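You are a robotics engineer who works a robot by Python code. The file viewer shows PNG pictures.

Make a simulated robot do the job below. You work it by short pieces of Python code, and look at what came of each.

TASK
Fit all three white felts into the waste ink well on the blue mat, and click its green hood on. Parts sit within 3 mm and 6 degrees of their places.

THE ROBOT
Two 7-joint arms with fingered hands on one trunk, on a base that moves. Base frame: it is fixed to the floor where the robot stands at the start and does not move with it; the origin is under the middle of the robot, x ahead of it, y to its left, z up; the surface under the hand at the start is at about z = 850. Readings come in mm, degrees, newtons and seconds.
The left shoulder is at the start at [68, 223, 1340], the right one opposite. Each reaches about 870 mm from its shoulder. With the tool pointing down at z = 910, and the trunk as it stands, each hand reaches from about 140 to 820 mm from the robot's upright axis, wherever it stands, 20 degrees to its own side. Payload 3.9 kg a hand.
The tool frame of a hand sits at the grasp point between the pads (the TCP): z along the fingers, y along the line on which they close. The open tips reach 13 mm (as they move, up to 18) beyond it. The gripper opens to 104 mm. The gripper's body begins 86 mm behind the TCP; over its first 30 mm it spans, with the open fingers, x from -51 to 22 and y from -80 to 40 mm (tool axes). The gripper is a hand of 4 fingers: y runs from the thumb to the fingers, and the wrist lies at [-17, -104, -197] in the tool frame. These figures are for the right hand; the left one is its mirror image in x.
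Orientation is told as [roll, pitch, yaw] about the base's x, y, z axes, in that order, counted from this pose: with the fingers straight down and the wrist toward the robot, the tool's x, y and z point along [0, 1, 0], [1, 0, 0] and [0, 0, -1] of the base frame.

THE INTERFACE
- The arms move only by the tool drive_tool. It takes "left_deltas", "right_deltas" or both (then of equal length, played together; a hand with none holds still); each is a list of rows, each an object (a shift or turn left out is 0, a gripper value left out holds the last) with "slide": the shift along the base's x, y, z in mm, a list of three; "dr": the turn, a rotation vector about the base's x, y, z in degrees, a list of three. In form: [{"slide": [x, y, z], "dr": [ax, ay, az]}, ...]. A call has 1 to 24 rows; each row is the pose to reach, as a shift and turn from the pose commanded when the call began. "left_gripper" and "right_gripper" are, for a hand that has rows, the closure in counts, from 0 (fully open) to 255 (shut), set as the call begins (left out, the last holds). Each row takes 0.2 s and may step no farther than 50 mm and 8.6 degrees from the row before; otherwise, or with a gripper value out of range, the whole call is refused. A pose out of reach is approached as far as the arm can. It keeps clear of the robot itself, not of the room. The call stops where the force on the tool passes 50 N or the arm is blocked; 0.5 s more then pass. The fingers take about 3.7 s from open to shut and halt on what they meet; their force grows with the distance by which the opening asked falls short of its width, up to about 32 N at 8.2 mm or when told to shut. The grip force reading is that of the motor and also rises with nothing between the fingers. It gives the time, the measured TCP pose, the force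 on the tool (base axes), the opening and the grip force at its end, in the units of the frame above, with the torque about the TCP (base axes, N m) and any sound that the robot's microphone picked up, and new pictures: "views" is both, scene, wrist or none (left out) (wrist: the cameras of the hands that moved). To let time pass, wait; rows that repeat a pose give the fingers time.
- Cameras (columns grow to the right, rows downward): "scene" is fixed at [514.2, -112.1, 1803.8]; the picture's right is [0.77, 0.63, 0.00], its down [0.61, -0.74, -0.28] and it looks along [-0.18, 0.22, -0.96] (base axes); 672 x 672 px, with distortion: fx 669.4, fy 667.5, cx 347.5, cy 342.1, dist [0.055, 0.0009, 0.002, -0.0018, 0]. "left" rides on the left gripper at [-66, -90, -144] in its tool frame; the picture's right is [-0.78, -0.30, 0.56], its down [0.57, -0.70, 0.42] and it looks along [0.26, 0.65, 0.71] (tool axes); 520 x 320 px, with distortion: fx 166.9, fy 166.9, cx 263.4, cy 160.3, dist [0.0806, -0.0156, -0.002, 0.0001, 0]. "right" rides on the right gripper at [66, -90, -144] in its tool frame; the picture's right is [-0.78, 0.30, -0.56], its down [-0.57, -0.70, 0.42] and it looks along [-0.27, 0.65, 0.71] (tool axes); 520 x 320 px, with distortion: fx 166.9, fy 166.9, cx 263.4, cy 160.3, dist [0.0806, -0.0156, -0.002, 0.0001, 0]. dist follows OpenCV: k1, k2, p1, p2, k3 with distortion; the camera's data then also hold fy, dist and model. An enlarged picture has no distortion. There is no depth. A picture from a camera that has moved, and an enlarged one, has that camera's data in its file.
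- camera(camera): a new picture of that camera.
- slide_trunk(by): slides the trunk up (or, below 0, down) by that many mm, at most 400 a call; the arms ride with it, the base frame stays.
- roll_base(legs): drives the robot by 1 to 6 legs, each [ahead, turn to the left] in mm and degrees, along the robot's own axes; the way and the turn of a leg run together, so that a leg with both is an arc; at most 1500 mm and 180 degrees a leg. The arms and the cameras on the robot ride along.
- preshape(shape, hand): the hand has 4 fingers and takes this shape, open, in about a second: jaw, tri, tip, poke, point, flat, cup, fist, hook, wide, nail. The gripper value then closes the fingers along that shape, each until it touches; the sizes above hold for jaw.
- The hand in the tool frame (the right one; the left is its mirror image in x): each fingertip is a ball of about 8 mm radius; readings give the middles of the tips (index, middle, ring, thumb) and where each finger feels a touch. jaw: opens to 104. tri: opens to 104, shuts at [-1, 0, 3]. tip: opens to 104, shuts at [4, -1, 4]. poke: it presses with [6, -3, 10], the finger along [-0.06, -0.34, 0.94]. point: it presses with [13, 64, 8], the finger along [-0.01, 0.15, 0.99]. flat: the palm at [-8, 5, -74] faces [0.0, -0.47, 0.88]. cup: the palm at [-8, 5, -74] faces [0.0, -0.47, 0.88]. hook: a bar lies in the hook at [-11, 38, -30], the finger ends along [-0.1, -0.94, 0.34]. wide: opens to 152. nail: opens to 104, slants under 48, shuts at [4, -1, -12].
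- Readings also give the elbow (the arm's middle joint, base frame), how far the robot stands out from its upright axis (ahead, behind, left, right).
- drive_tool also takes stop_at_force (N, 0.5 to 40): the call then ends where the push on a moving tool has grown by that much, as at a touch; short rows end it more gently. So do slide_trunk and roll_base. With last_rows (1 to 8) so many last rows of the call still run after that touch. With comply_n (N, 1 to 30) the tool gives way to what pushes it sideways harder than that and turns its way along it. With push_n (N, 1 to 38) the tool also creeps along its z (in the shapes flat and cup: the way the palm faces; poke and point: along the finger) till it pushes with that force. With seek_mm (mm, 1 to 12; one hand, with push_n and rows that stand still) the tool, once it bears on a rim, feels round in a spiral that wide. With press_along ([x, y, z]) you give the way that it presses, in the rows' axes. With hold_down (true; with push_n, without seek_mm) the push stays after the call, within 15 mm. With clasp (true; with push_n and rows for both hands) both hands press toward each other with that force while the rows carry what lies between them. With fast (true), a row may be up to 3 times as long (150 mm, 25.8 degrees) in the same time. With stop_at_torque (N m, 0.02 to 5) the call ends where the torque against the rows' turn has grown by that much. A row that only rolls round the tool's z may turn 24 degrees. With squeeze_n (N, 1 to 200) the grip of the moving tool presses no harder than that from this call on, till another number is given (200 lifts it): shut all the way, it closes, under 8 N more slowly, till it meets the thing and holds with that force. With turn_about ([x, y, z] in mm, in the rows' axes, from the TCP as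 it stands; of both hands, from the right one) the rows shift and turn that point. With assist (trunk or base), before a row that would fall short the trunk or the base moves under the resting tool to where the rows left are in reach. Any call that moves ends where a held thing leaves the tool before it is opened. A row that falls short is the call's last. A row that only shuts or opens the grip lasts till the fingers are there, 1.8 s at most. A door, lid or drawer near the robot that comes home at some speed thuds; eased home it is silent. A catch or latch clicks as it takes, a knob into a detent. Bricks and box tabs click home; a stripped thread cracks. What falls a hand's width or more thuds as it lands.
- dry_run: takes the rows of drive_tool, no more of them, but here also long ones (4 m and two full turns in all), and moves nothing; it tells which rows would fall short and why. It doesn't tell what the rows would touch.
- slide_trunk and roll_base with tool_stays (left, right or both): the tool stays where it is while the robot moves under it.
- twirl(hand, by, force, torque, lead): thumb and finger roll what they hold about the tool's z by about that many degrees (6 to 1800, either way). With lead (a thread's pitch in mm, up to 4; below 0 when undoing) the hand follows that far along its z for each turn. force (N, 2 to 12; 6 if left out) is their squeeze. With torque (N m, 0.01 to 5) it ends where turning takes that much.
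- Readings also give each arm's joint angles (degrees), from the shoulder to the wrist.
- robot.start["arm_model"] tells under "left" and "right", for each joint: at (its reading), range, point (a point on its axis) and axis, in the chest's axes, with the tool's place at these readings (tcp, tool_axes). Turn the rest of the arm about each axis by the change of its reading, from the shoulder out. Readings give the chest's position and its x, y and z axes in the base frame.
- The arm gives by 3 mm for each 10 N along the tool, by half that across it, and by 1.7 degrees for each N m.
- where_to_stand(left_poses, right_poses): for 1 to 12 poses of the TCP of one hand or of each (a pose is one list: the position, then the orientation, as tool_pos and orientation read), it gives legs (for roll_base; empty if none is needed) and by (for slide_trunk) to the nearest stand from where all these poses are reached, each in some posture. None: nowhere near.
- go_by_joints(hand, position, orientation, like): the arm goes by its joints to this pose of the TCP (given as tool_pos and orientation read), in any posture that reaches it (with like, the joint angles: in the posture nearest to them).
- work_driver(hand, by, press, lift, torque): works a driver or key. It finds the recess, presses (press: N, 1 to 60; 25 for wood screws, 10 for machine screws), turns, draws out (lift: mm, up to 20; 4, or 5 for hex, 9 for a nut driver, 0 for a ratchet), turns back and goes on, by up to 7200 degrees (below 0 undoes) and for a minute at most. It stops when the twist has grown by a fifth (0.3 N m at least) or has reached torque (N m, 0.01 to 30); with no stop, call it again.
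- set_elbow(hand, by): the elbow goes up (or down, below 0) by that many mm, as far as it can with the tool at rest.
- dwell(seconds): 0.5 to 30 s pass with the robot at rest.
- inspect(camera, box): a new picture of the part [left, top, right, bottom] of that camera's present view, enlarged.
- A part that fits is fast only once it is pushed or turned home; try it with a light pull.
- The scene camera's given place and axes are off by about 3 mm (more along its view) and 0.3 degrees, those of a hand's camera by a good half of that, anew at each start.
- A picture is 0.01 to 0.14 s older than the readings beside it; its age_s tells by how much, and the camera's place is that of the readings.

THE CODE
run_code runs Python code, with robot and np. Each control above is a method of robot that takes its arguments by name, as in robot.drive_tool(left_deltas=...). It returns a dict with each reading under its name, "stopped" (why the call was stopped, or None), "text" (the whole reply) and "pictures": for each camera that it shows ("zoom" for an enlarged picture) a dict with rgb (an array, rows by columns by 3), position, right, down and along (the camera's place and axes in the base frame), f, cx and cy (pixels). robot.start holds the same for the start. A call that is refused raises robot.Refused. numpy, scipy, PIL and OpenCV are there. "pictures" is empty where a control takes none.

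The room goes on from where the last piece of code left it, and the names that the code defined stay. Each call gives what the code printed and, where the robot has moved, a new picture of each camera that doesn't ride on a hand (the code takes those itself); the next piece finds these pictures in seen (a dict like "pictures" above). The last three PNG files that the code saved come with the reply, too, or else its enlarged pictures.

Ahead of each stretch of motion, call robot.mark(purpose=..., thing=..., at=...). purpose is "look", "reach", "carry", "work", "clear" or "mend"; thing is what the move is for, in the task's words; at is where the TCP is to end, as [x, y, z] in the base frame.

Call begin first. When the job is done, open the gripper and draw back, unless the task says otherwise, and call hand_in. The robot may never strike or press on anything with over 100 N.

Request:
begin()

```text
The code runs in /workdir/runs/start0.
time: 0.0
left_tool_pos: [466.7, 350.0, 1123.4]
left_orientation: [0.1, 0.0, 0.0]
left_wrist_force: [-0.4, 0.3, 0.7]
left_torque: [-0.04, -0.01, -0.03]
left_width: 103.5
left_grip_force: 0.1
left_shape: jaw
left_fingertips: [[-11.6, 58.9, 3.0], [11.0, 59.9, 3.9], [35.5, 60.3, -0.1], [-0.1, -59.6, 1.8]]
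left_joint angles: [-5.8, 43.8, 10.3, 136.9, 39.5, -89.4, 23.3]
left_elbow: [72.0, 424.2, 1134.1]
right_tool_pos: [481.7, -154.5, 1165.5]
right_orientation: [0.0, 0.1, 0.1]
right_wrist_force: [-1.3, 0.4, 0.4]
right_torque: [-0.02, -0.04, -0.01]
right_width: 103.6
right_grip_force: 0.0
right_shape: jaw
right_fingertips: [[11.5, 59.2, 3.3], [-11.2, 60.2, 3.5], [-34.3, 59.0, 0.3], [0.2, -60.1, 1.1]]
right_joint angles: [18.5, 8.2, -18.3, 135.0, -1.1, -115.1, 24.3]
right_elbow: [194.8, -248.5, 1078.0]
trunk travel left (down, up): [-793.0, 147.0]
robot x, y, heading: [0.9, 0.2, 0.2]
stands out: [558.0, 235.0, 506.0, 315.0]
chest position: [0.3, -0.7, 1339.8]
chest axes: [[1.0, 0.0, -0.0001], [0.0, 1.0, -0.0001], [0.0001, 0.0001, 1.0]]
at 0 s; pictures: scene
```

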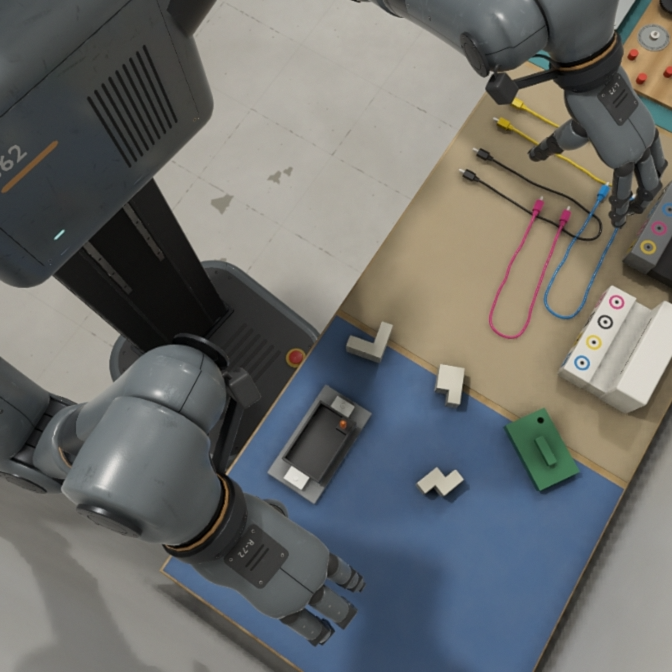

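```python
from PIL import Image
print(robot.start.keys())
p=robot.start['pictures']['scene']
print({k:v for k,v in p.items() if k!='rgb'})
Z={}
for n,b in dict(well=[260,380,390,510],felts=[335,310,475,450],hood=[485,395,595,505]).items():
    r=robot.inspect(camera='scene',box=b)
    z=r['pictures']['zoom'];Z[n]=z
    print(n,z['rgb'].shape,{k:v for k,v in z.items() if k!='rgb'})
    Image.fromarray(z['rgb']).save(n+'.png')
print(r['text'])
```

```text
dict_keys(['stopped', 'text', 'time', 'left_tool_pos', 'left_orientation', 'left_wrist_force', 'left_torque', 'left_width', 'left_grip_force', 'left_shape', 'left_fingertips', 'left_joint angles', 'left_elbow', 'right_tool_pos', 'right_orientation', 'right_wrist_force', 'right_torque', 'right_width', 'right_grip_force', 'right_shape', 'right_fingertips', 'right_joint angles', 'right_elbow', 'trunk travel left (down, up)', 'robot x, y, heading', 'stands out', 'chest position', 'chest axes', 'pictures', 'arm_model'])
{'position': array([ 514.2, -112.1, 1803.8]), 'right': array([0.7746, 0.6324, 0.    ]), 'down': array([ 0.607 , -0.7435, -0.2806]), 'along': array([-0.1775,  0.2174, -0.9598]), 'f': 669.4, 'cx': 347.5, 'cy': 342.1, 'fy': 667.5, 'dist': array([ 0.055 ,  0.0009,  0.002 , -0.0018,  0.    ]), 'model': 'radial', 'age_s': 0.116}
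well (672, 672, 3) {'position': array([ 514.2, -112.1, 1803.8]), 'right': array([0.7746, 0.6324, 0.    ]), 'down': array([ 0.607 , -0.7435, -0.2806]), 'along': array([-0.1775,  0.2174, -0.9598]), 'f': 3465.6, 'cx': 451.8, 'cy': -196.0, 'age_s': 0.116}
felts (672, 672, 3) {'position': array([ 514.2, -112.1, 1803.8]), 'right': array([0.7746, 0.6324, 0.    ]), 'down': array([ 0.607 , -0.7435, -0.2806]), 'along': array([-0.1775,  0.2174, -0.9598]), 'f': 3209.0, 'cx': 60.5, 'cy': 154.3, 'age_s': 0.116}
hood (672, 672, 3) {'position': array([ 514.2, -112.1, 1803.8]), 'right': array([0.7746, 0.6324, 0.    ]), 'down': array([ 0.607 , -0.7435, -0.2806]), 'along': array([-0.1775,  0.2174, -0.9598]), 'f': 4094.7, 'cx': -835.1, 'cy': -321.1, 'age_s': 0.116}
6.12 times; it has an f, cx and cy of its own
at 0 s; pictures: well.png, felts.png, hood.png
```

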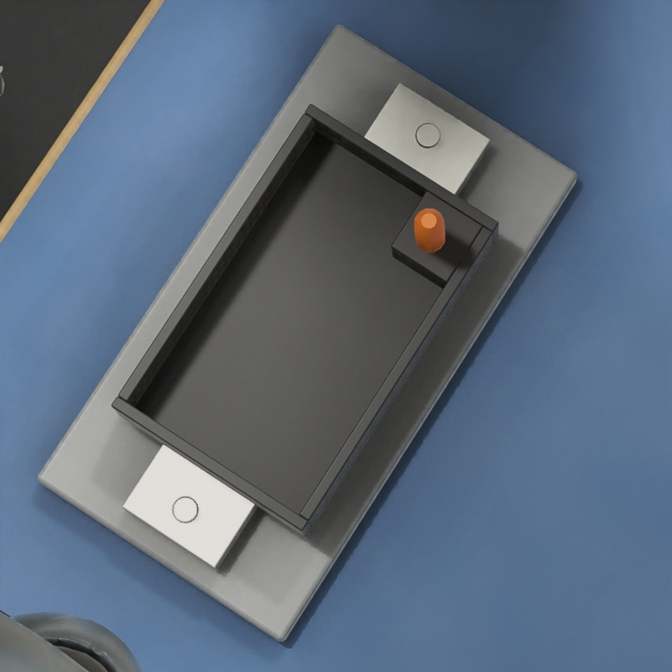

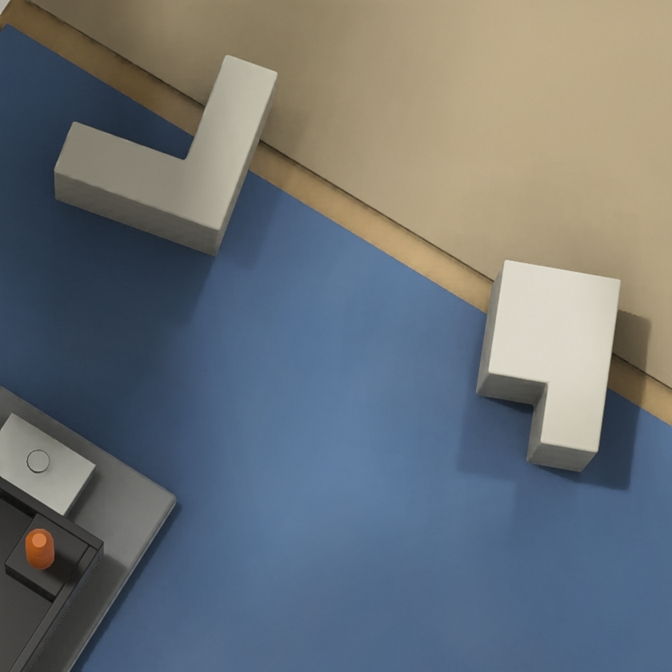

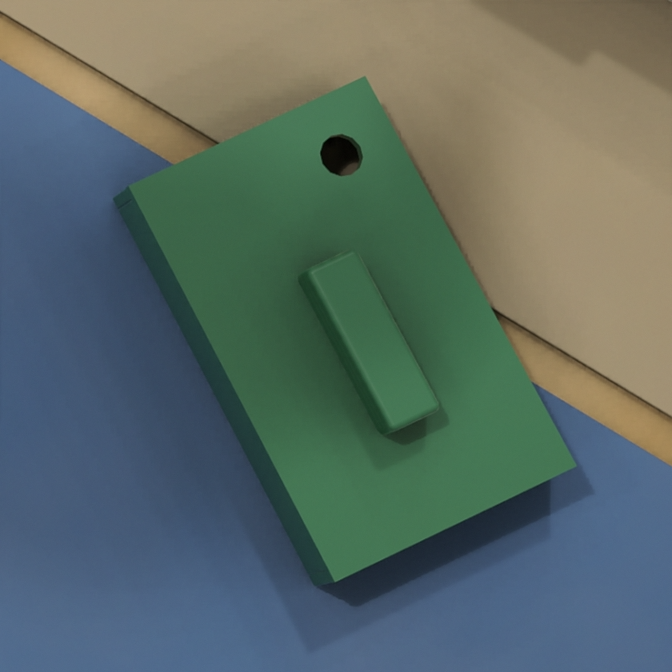

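```python
for n,b in dict(fS=[405,445,477,517],fP=[415,350,487,422],fL=[335,305,407,377]).items():
    r=robot.inspect(camera='scene',box=b)
    z=r['pictures']['zoom'];Z[n]=z
    print(n,z['rgb'].shape,{k:v for k,v in z.items() if k in('f','cx','cy')})
    Image.fromarray(z['rgb']).save(n+'.png')
```

```text
fS (672, 672, 3) {'f': 6261.0, 'cx': -536.0, 'cy': -960.3}
fP (672, 672, 3) {'f': 6232.6, 'cx': -626.8, 'cy': -73.1}
fL (672, 672, 3) {'f': 6232.6, 'cx': 117.1, 'cy': 346.1}
at 0 s; pictures: fS.png, fP.png, fL.png
```

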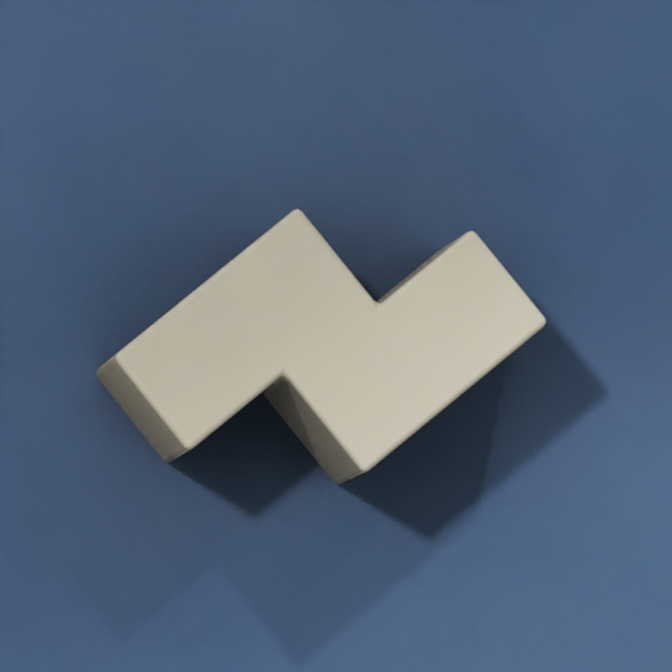

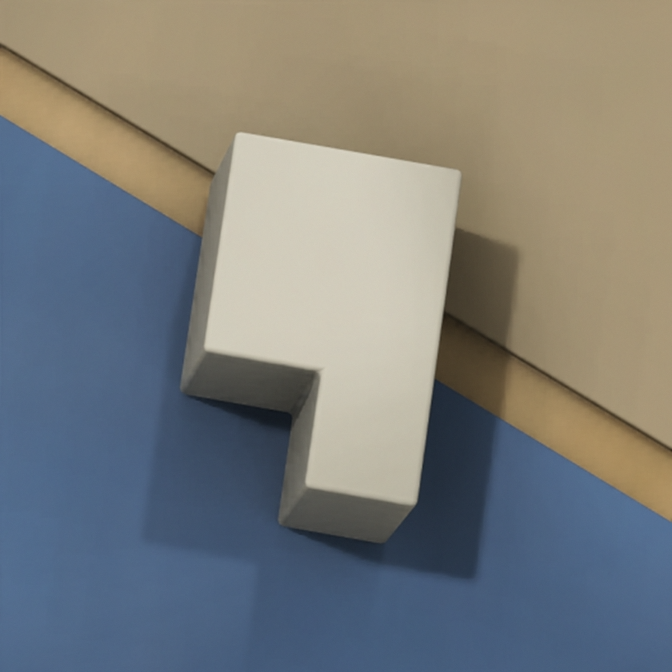

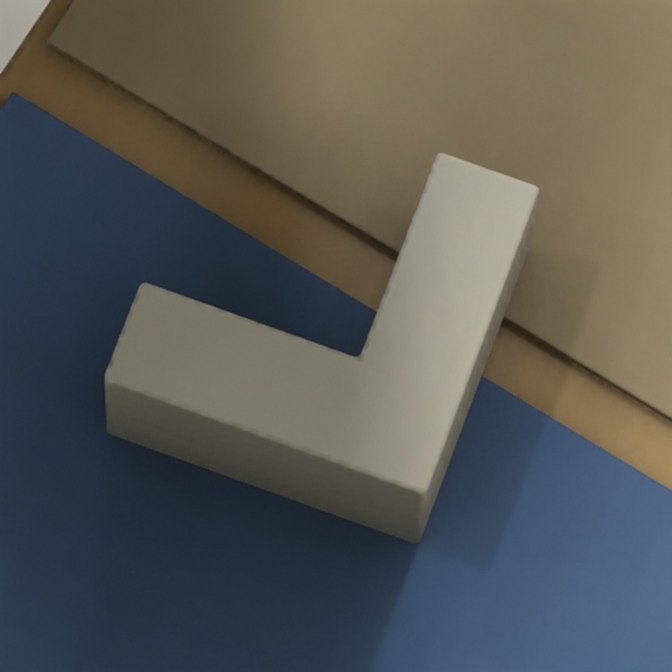

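```python
W={}
for n in ['left','right']:
    r=robot.camera(camera=n)
    z=r['pictures'][n];W[n]=z
    print(n,z['rgb'].shape,{k:v for k,v in z.items() if k!='rgb'})
    Image.fromarray(z['rgb']).resize((1040,640),Image.LANCZOS).save(n+'.png')
print(robot.start['arm_model'])
```

```text
left (320, 520, 3) {'position': array([ 376.1,  283.4, 1266.4]), 'right': array([-0.2969, -0.7756, -0.557 ]), 'down': array([-0.7008,  0.5732, -0.4246]), 'along': array([ 0.6486,  0.2644, -0.7138]), 'f': 166.9, 'cx': 263.4, 'cy': 160.3, 'fy': 166.9, 'dist': array([ 0.0806, -0.0156, -0.002 ,  0.0001,  0.    ]), 'model': 'radial', 'age_s': 0.097}
right (320, 520, 3) {'position': array([ 391.2,  -88.8, 1306.8]), 'right': array([ 0.2943, -0.7771,  0.5563]), 'down': array([-0.7026, -0.5705, -0.4253]), 'along': array([ 0.6479, -0.2657, -0.7139]), 'f': 166.9, 'cx': 263.4, 'cy': 160.3, 'fy': 166.9, 'dist': array([ 0.0806, -0.0156, -0.002 ,  0.0001,  0.    ]), 'model': 'radial', 'age_s': 0.097}
{'left': {'at': [-5.82, 43.76, 10.33, 136.94, 39.5, -89.36, 23.31], 'range': [[-66.0, 170.0], [-23.0, 147.0], [-147.0, 147.0], [2.0, 144.0], [-164.0, 164.0], [-115.0, 115.0], [-172.0, 172.0]], 'point': [[69.8, 153.4, 0.1], [67.7, 222.9, 0.2], [59.9, 282.8, -62.1], [70.9, 427.3, -206.5], [171.3, 401.6, -161.2], [362.2, 366.4, -20.5], [395.3, 366.4, -64.4]], 'axis': [[0.0, -0.9553, -0.2956], [0.9949, 0.03, -0.0968], [0.0907, -0.6903, 0.7178], [0.1339, -0.7058, -0.6957], [-0.74, 0.3957, -0.5439], [-0.3159, -0.9184, -0.2383], [-0.602, -0.0001, 0.7985]], 'slides': [False, False, False, False, False, False, False], 'tcp': [466.7, 349.7, -217.0], 'tool_axes': [[0.0, 1.0, 0.0001], [1.0, 0.0, 0.0002], [0.0002, 0.0001, -1.0]]}, 'right': {'at': [18.51, 8.18, -18.28, 135.02, -1.12, -115.14, 24.25], 'range': [[-66.0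, 170.0], [-23.0, 147.0], [-147.0, 147.0], [2.0, 144.0], [-164.0, 164.0], [-115.0, 115.0], [-172.0, 172.0]], 'point': [[69.8, -153.7, 0.1], [76.3, -222.9, 1.1], [103.5, -233.9, -80.6], [193.4, -247.7, -263.9], [262.7, -201.4, -187.4], [376.4, -171.4, 21.6], [409.5, -171.4, -22.4]], 'axis': [[0.0, -0.9554, 0.2954], [-0.9482, -0.0938, -0.3034], [0.3136, -0.1271, -0.941], [0.3446, -0.9082, 0.2375], [0.4036, 0.3717, 0.836], [0.328, -0.9118, 0.2471], [0.6018, 0.0, -0.7986]], 'slides': [False, False, False, False, False, False, False], 'tcp': [480.8, -154.6, -175.0], 'tool_axes': [[0.0001, 1.0, 0.0001], [1.0, -0.0001, 0.0], [0.0, 0.0001, -1.0]]}}
at 0 s; pictures: left.png, right.png
```

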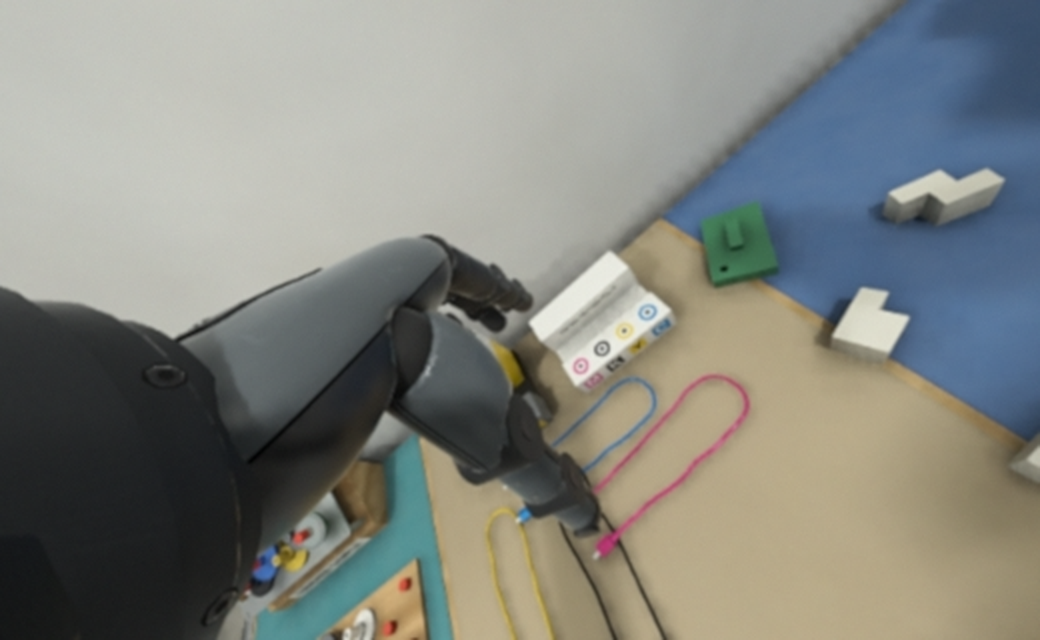

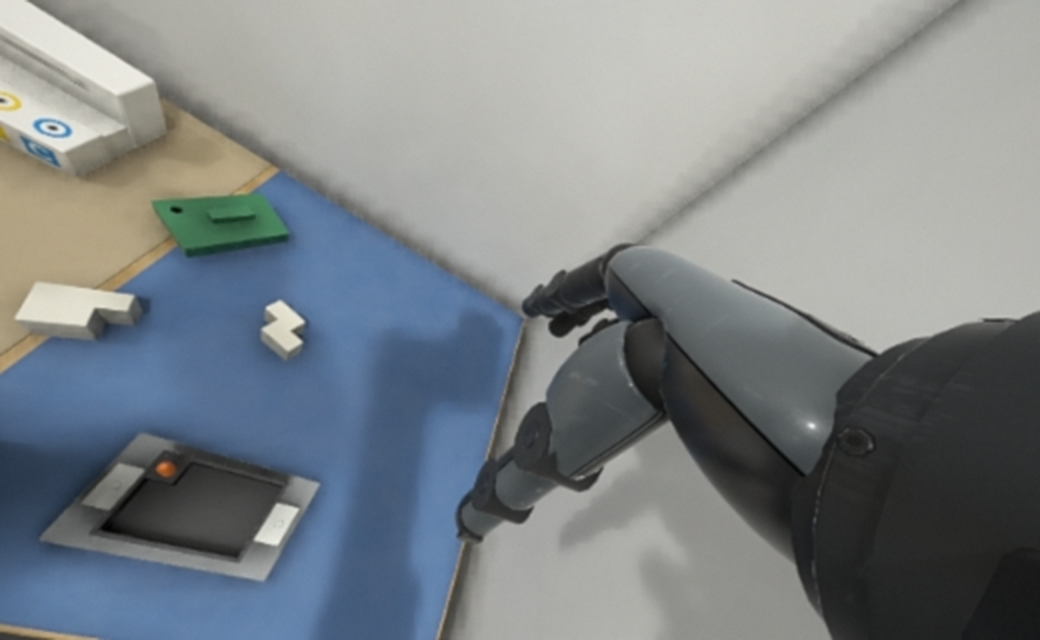

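```python
for n,b in dict(rwell=[15,195,165,305],rfelts=[0,120,165,195],rhood=[65,80,155,145]).items():
    r=robot.inspect(camera='right',box=b)
    z=r['pictures']['zoom'];Z[n]=z
    print(n,z['rgb'].shape,{k:v for k,v in z.items() if k!='rgb'})
    Image.fromarray(z['rgb']).save(n+'.png')
```

```text
rwell (321, 520, 3) {'position': array([ 391.2,  -88.8, 1306.8]), 'right': array([ 0.2943, -0.7771,  0.5563]), 'down': array([-0.7026, -0.5705, -0.4253]), 'along': array([ 0.6479, -0.2657, -0.7139]), 'f': 513.1, 'cx': 751.0, 'cy': -99.3, 'age_s': 0.097}
rfelts (321, 520, 3) {'position': array([ 391.2,  -88.8, 1306.8]), 'right': array([ 0.2943, -0.7771,  0.5563]), 'down': array([-0.7026, -0.5705, -0.4253]), 'along': array([ 0.6479, -0.2657, -0.7139]), 'f': 602.7, 'cx': 864.9, 'cy': 169.5, 'age_s': 0.097}
rhood (321, 520, 3) {'position': array([ 391.2,  -88.8, 1306.8]), 'right': array([ 0.2943, -0.7771,  0.5563]), 'down': array([-0.7026, -0.5705, -0.4253]), 'along': array([ 0.6479, -0.2657, -0.7139]), 'f': 852.6, 'cx': 996.2, 'cy': 391.6, 'age_s': 0.097}
at 0 s; pictures: rwell.png, rfelts.png, rhood.png
```

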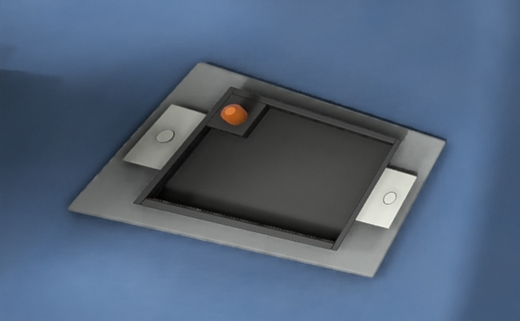

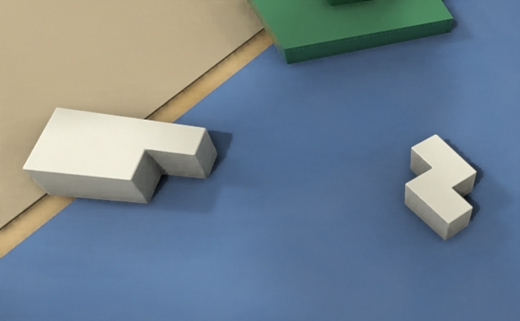

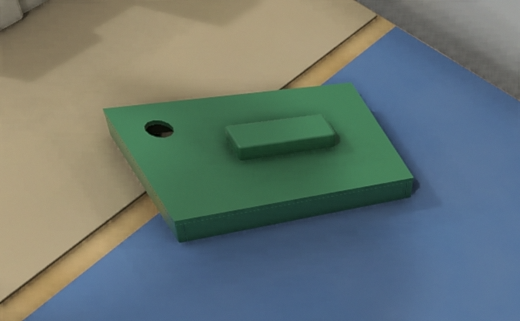

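```python
import cv2
def ray(z,u,v):
    if 'dist' in z and z.get('dist') is not None:
        K=np.array([[z['f'],0,z['cx']],[0,z.get('fy',z['f']),z['cy']],[0,0,1]])
        x,y=cv2.undistortPoints(np.array([[[u,v]]],float),K,np.array(z['dist']))[0,0]
    else:
        x=(u-z['cx'])/z['f'];y=(v-z['cy'])/z['f']
    d=np.array(z['right'])*x+np.array(z['down'])*y+np.array(z['along'])
    return np.array(z['position'],float),d/np.linalg.norm(d)
def onz(z,u,v,h):
    o,d=ray(z,u,v);return o+d*(h-o[2])/d[2]
def proj(z,P):
    P=np.atleast_2d(np.array(P,float))-z['position']
    R=np.array([z['right'],z['down'],z['along']])
    c=P@np.linalg.inv(R)
    if 'dist' in z and z.get('dist') is not None:
        K=np.array([[z['f'],0,z['cx']],[0,z.get('fy',z['f']),z['cy']],[0,0,1]])
        return cv2.projectPoints(c,np.zeros(3),np.zeros(3),K,np.array(z['dist']))[0][:,0]
    return np.c_[c[:,0]/c[:,2]*z['f']+z['cx'],c[:,1]/c[:,2]*z['f']+z['cy']]
def tri(*obs):
    A=np.zeros((3,3));b=np.zeros(3);rs=[]
    for z,u,v in obs:
        o,d=ray(z,u,v);M=np.eye(3)-np.outer(d,d);A+=M;b+=M@o;rs.append((o,M))
    P=np.linalg.solve(A,b)
    return P,[float(np.round(np.linalg.norm(M@(P-o)),1)) for o,M in rs]
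np.set_printoptions(precision=1,suppress=True,linewidth=150)
for nm,a,b in [('plate FL',(578,175),(199,62)),('plate NL',(337,24),(68,209)),('plate NR',(39,479),(373,277)),('plate FR',(285,640),(446,140)),
  ('wall FL',(499,225),(231,86)),('wall NL',(310,104),(133,203)),('wall NR',(111,406),(338,251)),('wall FR',(304,529),(408,129)),('peg',(429,219),(229,111)),('scrL',(428,135),(165,136)),('scrR',(186,510),(390,198))]:
    print(nm,*tri((Z['well'],*a),(Z['rwell'],*b)))
for nm,a,b in [('P1',(238,132),(23,169)),('P2',(461,171),(57,108)),('P3',(416,504),(206,128)),('P4',(307,486),(195,154)),('P5',(321,370),(145,150)),('P6',(205,349),(131,180)),('P6b',(181,392),(146,203)),('P4b',(279,524),(207,178))]:
    print(nm,*tri((Z['fP'],*a),(Z['rfelts'],*b)))
for nm,a,b in [('S1',(297,208),(405,184)),('S2',(378,303),(433,168)),('S3',(472,230),(411,148)),('S4',(547,321),(436,134)),('S5',(365,472),(477,171)),('S6',(283,370),(452,188)),('S7',(188,449),(473,207)),('S8',(116,355),(448,224)),('S8b',(97,373),(446,240))]:
    print(nm,*tri((Z['fS'],*a),(Z['rfelts'],*b)))
for nm,a,b in [('H1',(366,77),(103,108)),('H2',(577,465),(352,83)),('H3',(334,582),(416,178)),('H4',(130,186),(175,221)),('hole',(341,155),(159,129)),('k1',(357,252),(225,126)),('k2',(440,408),(321,114)),('k3',(391,430),(336,134)),('k4',(307,272),(239,147))]:
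    print(nm,*tri((Z['hood'],*a),(Z['rhood'],*b)))
```

```text
plate FL [429.3  50.2 797.5] [1.5, 1.5]
plate NL [338.2  47.5 759.3] [0.2, 0.2]
plate NR [ 368.5 -119.3  854.9] [6.0, 6.0]
plate FR [ 448.  -110.1  835.9] [5.5, 5.5]
wall FL [422.9  20.4 820.3] [2.0, 2.0]
wall NL [351.8  19.6 780. ] [0.8, 0.8]
wall NR [372.3 -92.8 854.9] [5.8, 5.8]
wall FR [438.  -84.7 883.4] [4.2, 4.2]
peg [409.4   5.5 846.5] [2.3, 2.3]
scrL [386.9  32.6 791.4] [1.4, 1.4]
scrR [ 404.9 -100.7  840.4] [5.5, 5.5]
P1 [464.7 165.7 844.5] [0.1, 0.1]
P2 [496.2 181.6 848.2] [0.4, 0.4]
P3 [523.1 133.2 848.8] [1.4, 1.4]
P4 [508.2 125.1 847.8] [1.3, 1.3]
P5 [498.6 142.3 845.1] [0.9, 0.9]
P6 [482.4 133.8 843.9] [0.9, 0.9]
P6b [482.3 134.6 810.4] [0.4, 0.4]
P4b [508.2 125.8 813.7] [1.3, 1.3]
S1 [551.7  38.4 851. ] [2.9, 2.9]
S2 [569.5  34.  853. ] [3.4, 3.4]
S3 [574.   52.3 852.1] [2.9, 2.9]
S4 [590.5  47.9 854.6] [3.0, 3.0]
S5 [582.3  12.5 856.3] [3.5, 3.5]
S6 [564.3  16.8 853.2] [3.7, 3.7]
S7 [560.1  -1.4 854.4] [3.6, 3.6]
S8 [543.7   3.4 849.4] [3.6, 3.6]
S8b [544.    3.2 818. ] [3.7, 3.7]
H1 [620.8 208.7 842.9] [1.2, 1.2]
H2 [710.2 162.2 845.5] [2.7, 2.7]
H3 [681.7 104.1 846.1] [3.3, 3.3]
H4 [593.  152.3 839.6] [1.8, 1.8]
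hole [627.  189.3 842.6] [1.6, 1.6]
k1 [641.4 169.4 853.8] [1.5, 1.5]
k2 [676.4 150.9 855.5] [1.9, 1.9]
k3 [670.5 138.9 856.5] [2.5, 2.5]
k4 [635.  157.6 855.1] [1.8, 1.8]
at 0 s; pictures: none, as the robot has not moved
```

```python
for n,b in dict(lS=[430,70,515,125],lP=[395,135,480,190],lhood=[330,95,415,150]).items():
    r=robot.inspect(camera='left',box=b)
    z=r['pictures']['zoom'];Z[n]=z
    print(n,z['rgb'].shape,{k:v for k,v in z.items() if k in('f','cx','cy')})
    Image.fromarray(z['rgb']).resize((1040,642),Image.LANCZOS).save(n+'.png')
```

```text
lS (321, 520, 3) {'f': 1026.1, 'cx': -921.3, 'cy': 515.0}
lP (321, 520, 3) {'f': 1015.8, 'cx': -731.9, 'cy': 146.4}
lhood (321, 520, 3) {'f': 989.9, 'cx': -360.1, 'cy': 377.5}
at 0 s; pictures: lS.png, lP.png, lhood.png
```

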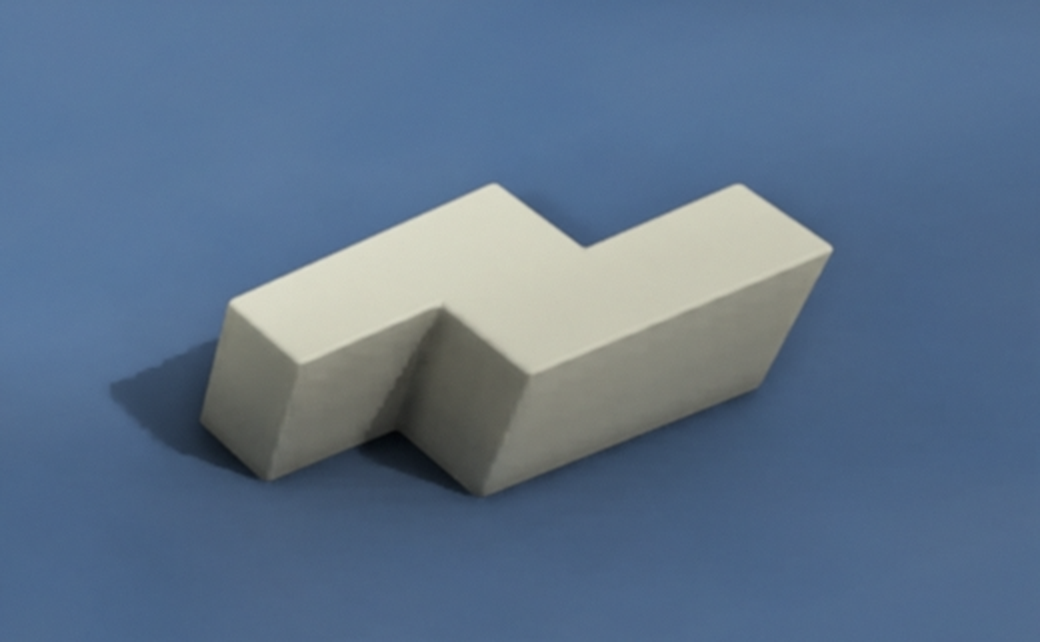

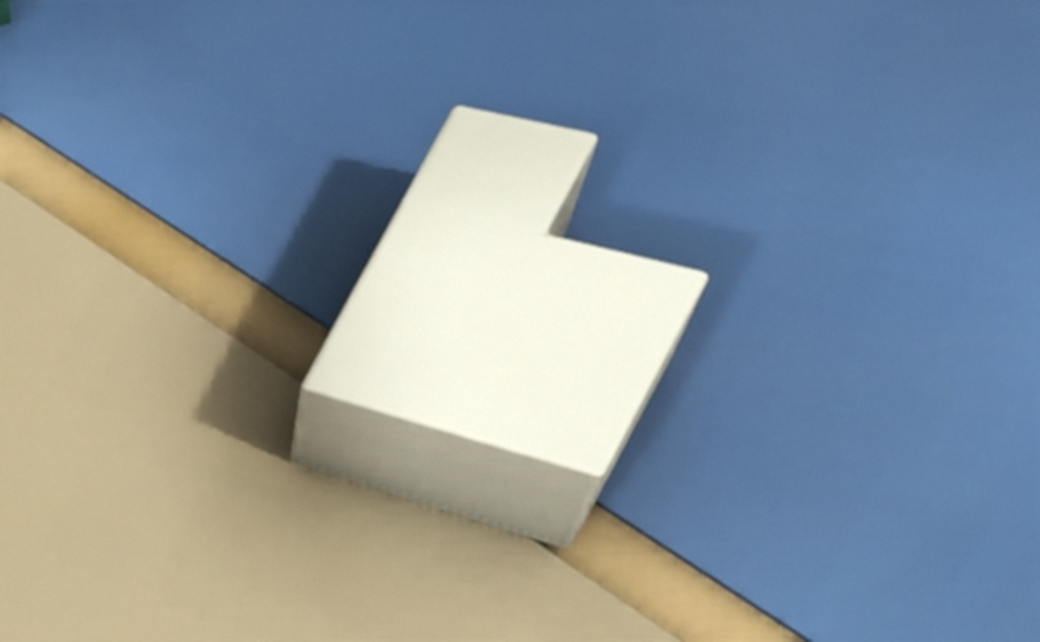

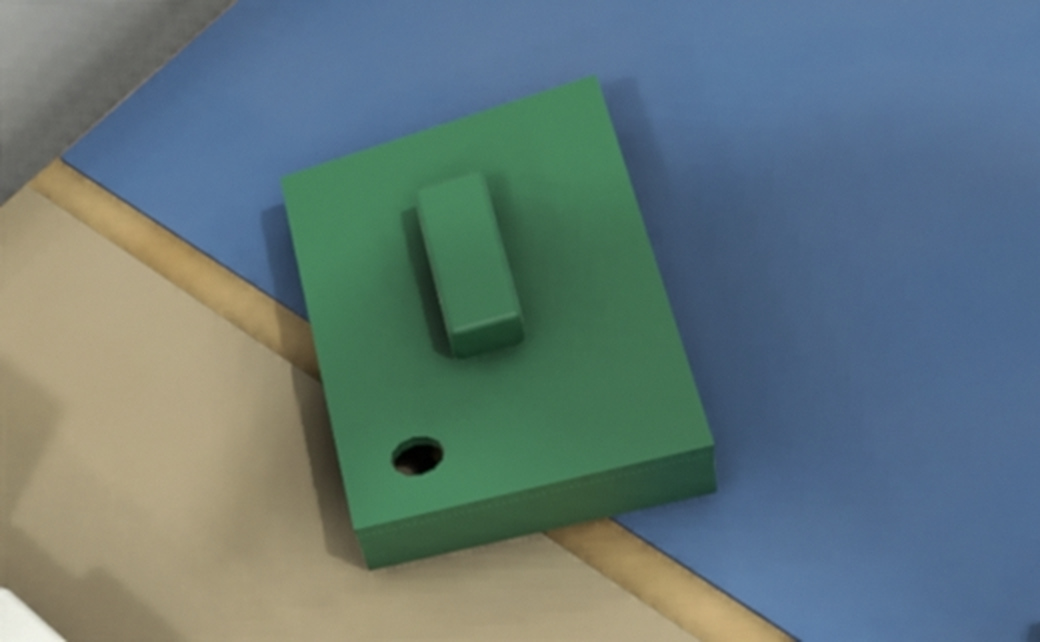

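```python
from scipy.optimize import least_squares
from scipy.spatial.transform import Rotation as Rot
OBS=[] # (picname, cam, point, u, v)
def add(pic,cam,d,s=1):
    for k,(u,v) in d.items(): OBS.append((pic,cam,k,(u+.5)/s-.5,(v+.5)/s-.5))
add('well','scene',dict(plFL=(578,175),plNL=(337,24),plNR=(39,479),plFR=(285,640),wFL=(499,225),wNL=(310,104),wNR=(111,406),wFR=(304,529),peg=(429,219),scrL=(428,135),scrR=(186,510)))
add('rwell','right',dict(plFL=(199,62),plNL=(68,209),plNR=(373,277),plFR=(446,140),wFL=(231,86),wNL=(133,203),wNR=(338,251),wFR=(408,129),peg=(229,111),scrL=(165,136),scrR=(390,198)))
add('fP','scene',dict(P1=(238,132),P2=(461,171),P3=(416,504),P4=(307,486),P5=(321,370),P6=(205,349),P6b=(181,392),P4b=(279,524)))
add('rfelts','right',dict(P1=(23,169),P2=(57,108),P3=(206,128),P4=(195,154),P5=(145,150),P6=(131,180),P6b=(146,203),P4b=(207,178)))
add('lP','left',dict(P1=(602,476),P2=(302,386),P3=(456,105),P4=(599,134),P5=(549,235),P6=(710,273)),2)
add('fS','scene',dict(S1=(297,208),S2=(378,303),S3=(472,230),S4=(547,321),S5=(365,472),S6=(283,370),S7=(188,449),S8=(116,355),S8b=(97,373)))
add('rfelts','right',dict(S1=(405,184),S2=(433,168),S3=(411,148),S4=(436,134),S5=(477,171),S6=(452,188),S7=(473,207),S8=(448,224),S8b=(446,240)))
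add('lS','left',dict(S1=(531,375),S2=(443,304),S3=(300,364),S4=(229,301),S5=(495,182),S6=(585,248),S7=(739,182),S8=(834,249),S8b=(759,388)),2)
add('hood','scene',dict(H1=(366,77),H2=(577,465),H3=(334,582),H4=(130,186),hole=(341,155),k1=(357,252),k2=(440,408),k3=(391,430),k4=(307,272),H4b=(113,201)))
add('rhood','right',dict(H1=(103,108),H2=(352,83),H3=(416,178),H4=(175,221),hole=(159,129),k1=(225,126),k2=(321,114),k3=(336,134),k4=(239,147),H4b=(181,242)))
add('lhood','left',dict(H1=(355,529),H2=(281,178),H3=(596,75),H4=(714,445),hole=(417,456),k1=(450,333),k2=(417,188),k3=(483,170),k4=(521,314),H4b=(717,491)),2)
def corr(z,e):
    z=dict(z);R=np.array([z['right'],z['down'],z['along']]).T
    U,_,Vt=np.linalg.svd(R);R=U@Vt
    z['position']=np.array(z['position'])+R@e[:3]
    R2=R@Rot.from_rotvec(np.radians(e[3:])).as_matrix()
    z['right'],z['down'],z['along']=R2.T
    return z
names=sorted({o[2] for o in OBS});cams=['scene','left','right']
P0={n:tri(*[(Z[o[0]],o[3],o[4]) for o in OBS if o[2]==n])[0] for n in names}
sig={'scene':np.array([3,3,5,.3,.3,.3])*.7,'left':np.array([1.7]*3+[.17]*3),'right':np.array([1.7]*3+[.17]*3)}
groups=[['plFL','plNL','plNR','plFR'],['wFL','wNL','wNR','wFR'],['scrL','scrR'],['P%d'%i for i in range(1,7)]+['S%d'%i for i in range(1,9)],['H1','H2','H3','H4','hole'],['k1','k2','k3','k4'],['P6b','P4b','S8b']]
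def res(x):
    E={c:x[6*i:6*i+6] for i,c in enumerate(cams)};P=dict(zip(names,x[18:].reshape(-1,3)))
    r=[];C={}
    for pic,cam,n,u,v in OBS:
        if pic not in C:C[pic]=corr(Z[pic],E[cam])
        r+=list((proj(C[pic],P[n])[0]-[u,v])/(1.5 if cam=='scene' else 0.8))
    for c in cams:r+=list(E[c]/sig[c])
    for g in groups:
        zz=np.array([P[n][2] for n in g]);r+=list((zz-zz.mean())/0.5)
    return np.array(r)
s=least_squares(res,np.r_[np.zeros(18),np.concatenate([P0[n] for n in names])])
np.set_printoptions(precision=2)
print(s.cost,s.x[:18].reshape(3,6))
PP=dict(zip(names,s.x[18:].reshape(-1,3)));E={c:s.x[6*i:6*i+6] for i,c in enumerate(cams)}
for n in names:print(n,PP[n],P0[n])
```

```text
66.54561085036505 [[-2.85  1.02 -0.15  0.   -0.45  0.01]
 [ 0.06  0.06  1.22  0.03 -0.04  0.06]
 [-0.38 -1.46 -0.94  0.09 -0.04  0.01]]
H1 [609.07 193.18 869.96] [612.98 195.52 866.34]
H2 [696.12 149.97 869.68] [700.69 151.97 866.02]
H3 [669.04  94.51 869.48] [672.88  96.   866.67]
H4 [581.81 138.07 869.67] [585.03 139.91 867.04]
H4b [582.17 137.85 852.22] [585.41 139.65 849.54]
P1 [459.24 147.02 883.29] [461.53 148.77 881.93]
P2 [489.32 163.63 883.35] [491.81 165.47 881.28]
P3 [514.63 118.05 883.4 ] [517.16 119.65 881.86]
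P4 [500.26 109.91 883.5 ] [502.69 111.53 882.41]
P4b [500.15 110.09 852.53] [508.17 125.76 813.69]
P5 [491.15 125.39 883.32] [493.54 127.02 881.79]
P6 [475.81 116.92 883.4 ] [478.09 118.51 882.35]
P6b [475.61 117.3  852.47] [482.27 134.61 810.36]
S1 [542.21  28.99 883.26] [544.42  30.37 882.72]
S2 [559.41  25.3  883.58] [561.77  26.53 882.78]
S3 [563.72  42.48 883.26] [566.11  43.8  882.16]
S4 [579.82  38.84 883.47] [582.32  40.16 882.39]
S5 [572.33   5.22 883.48] [574.65   6.57 883.05]
S6 [554.72   9.16 883.48] [556.94  10.31 882.92]
S7 [550.85  -8.24 883.47] [552.94  -6.9  883.4 ]
S8 [534.6   -4.37 883.37] [536.56  -3.07 883.14]
S8b [534.81  -4.44 852.15] [536.96  -3.07 852.05]
hole [615.17 174.67 869.81] [618.99 176.82 866.4 ]
k1 [629.   155.88 880.17] [632.96 157.87 876.64]
k2 [663.11 138.47 880.74] [667.09 140.27 877.76]
k3 [657.78 127.43 880.38] [661.71 129.2  877.41]
k4 [623.18 144.81 880.4 ] [626.88 146.69 877.41]
peg [408.34  -7.45 910.5 ] [409.35   5.47 846.52]
plFL [426.16  34.26 859.27] [429.31  50.17 797.49]
plFR [ 444.28 -112.25  859.3 ] [ 448.02 -110.09  835.95]
plNL [348.09  24.67 859.32] [338.18  47.46 759.35]
plNR [ 365.74 -121.95  859.26] [ 368.55 -119.28  854.86]
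scrL [388.76  15.2  869.47] [386.92  32.55 791.38]
scrR [ 402.92 -103.2   869.41] [ 404.87 -100.73  840.43]
wFL [420.56   4.91 893.94] [422.91  20.38 820.26]
wFR [434.53 -87.79 894.86] [437.96 -84.7  883.39]
wNL [361.66  -2.03 894.15] [351.8   19.56 779.98]
wNR [372.76 -95.58 894.14] [372.27 -92.81 854.88]
at 0 s; pictures: none, as the robot has not moved
```

```python
def gam(a,g=0.55): return (255*(a/255.)**g).astype(np.uint8)
for n,b in dict(wA=[310,390,366,446],wB=[275,442,331,498]).items():
    r=robot.inspect(camera='scene',box=b)
    z=r['pictures']['zoom'];Z[n]=z
    print(n,z['rgb'].shape,{k:v for k,v in z.items() if k in('f','cx','cy')})
    Image.fromarray(gam(z['rgb'])).resize((1008,1008),Image.LANCZOS).save(n+'.png')
r=robot.inspect(camera='right',box=[42,215,152,287]);z=r['pictures']['zoom'];Z['rw2']=z
Image.fromarray(gam(z['rgb'])).resize((1560,963),Image.LANCZOS).save('rw2.png')
```

```text
wA (672, 672, 3) {'f': 8034.1, 'cx': 449.7, 'cy': -575.9}
wB (672, 672, 3) {'f': 8045.8, 'cx': 868.4, 'cy': -1199.7}
at 0 s; pictures: wA.png, wB.png, rw2.png
```

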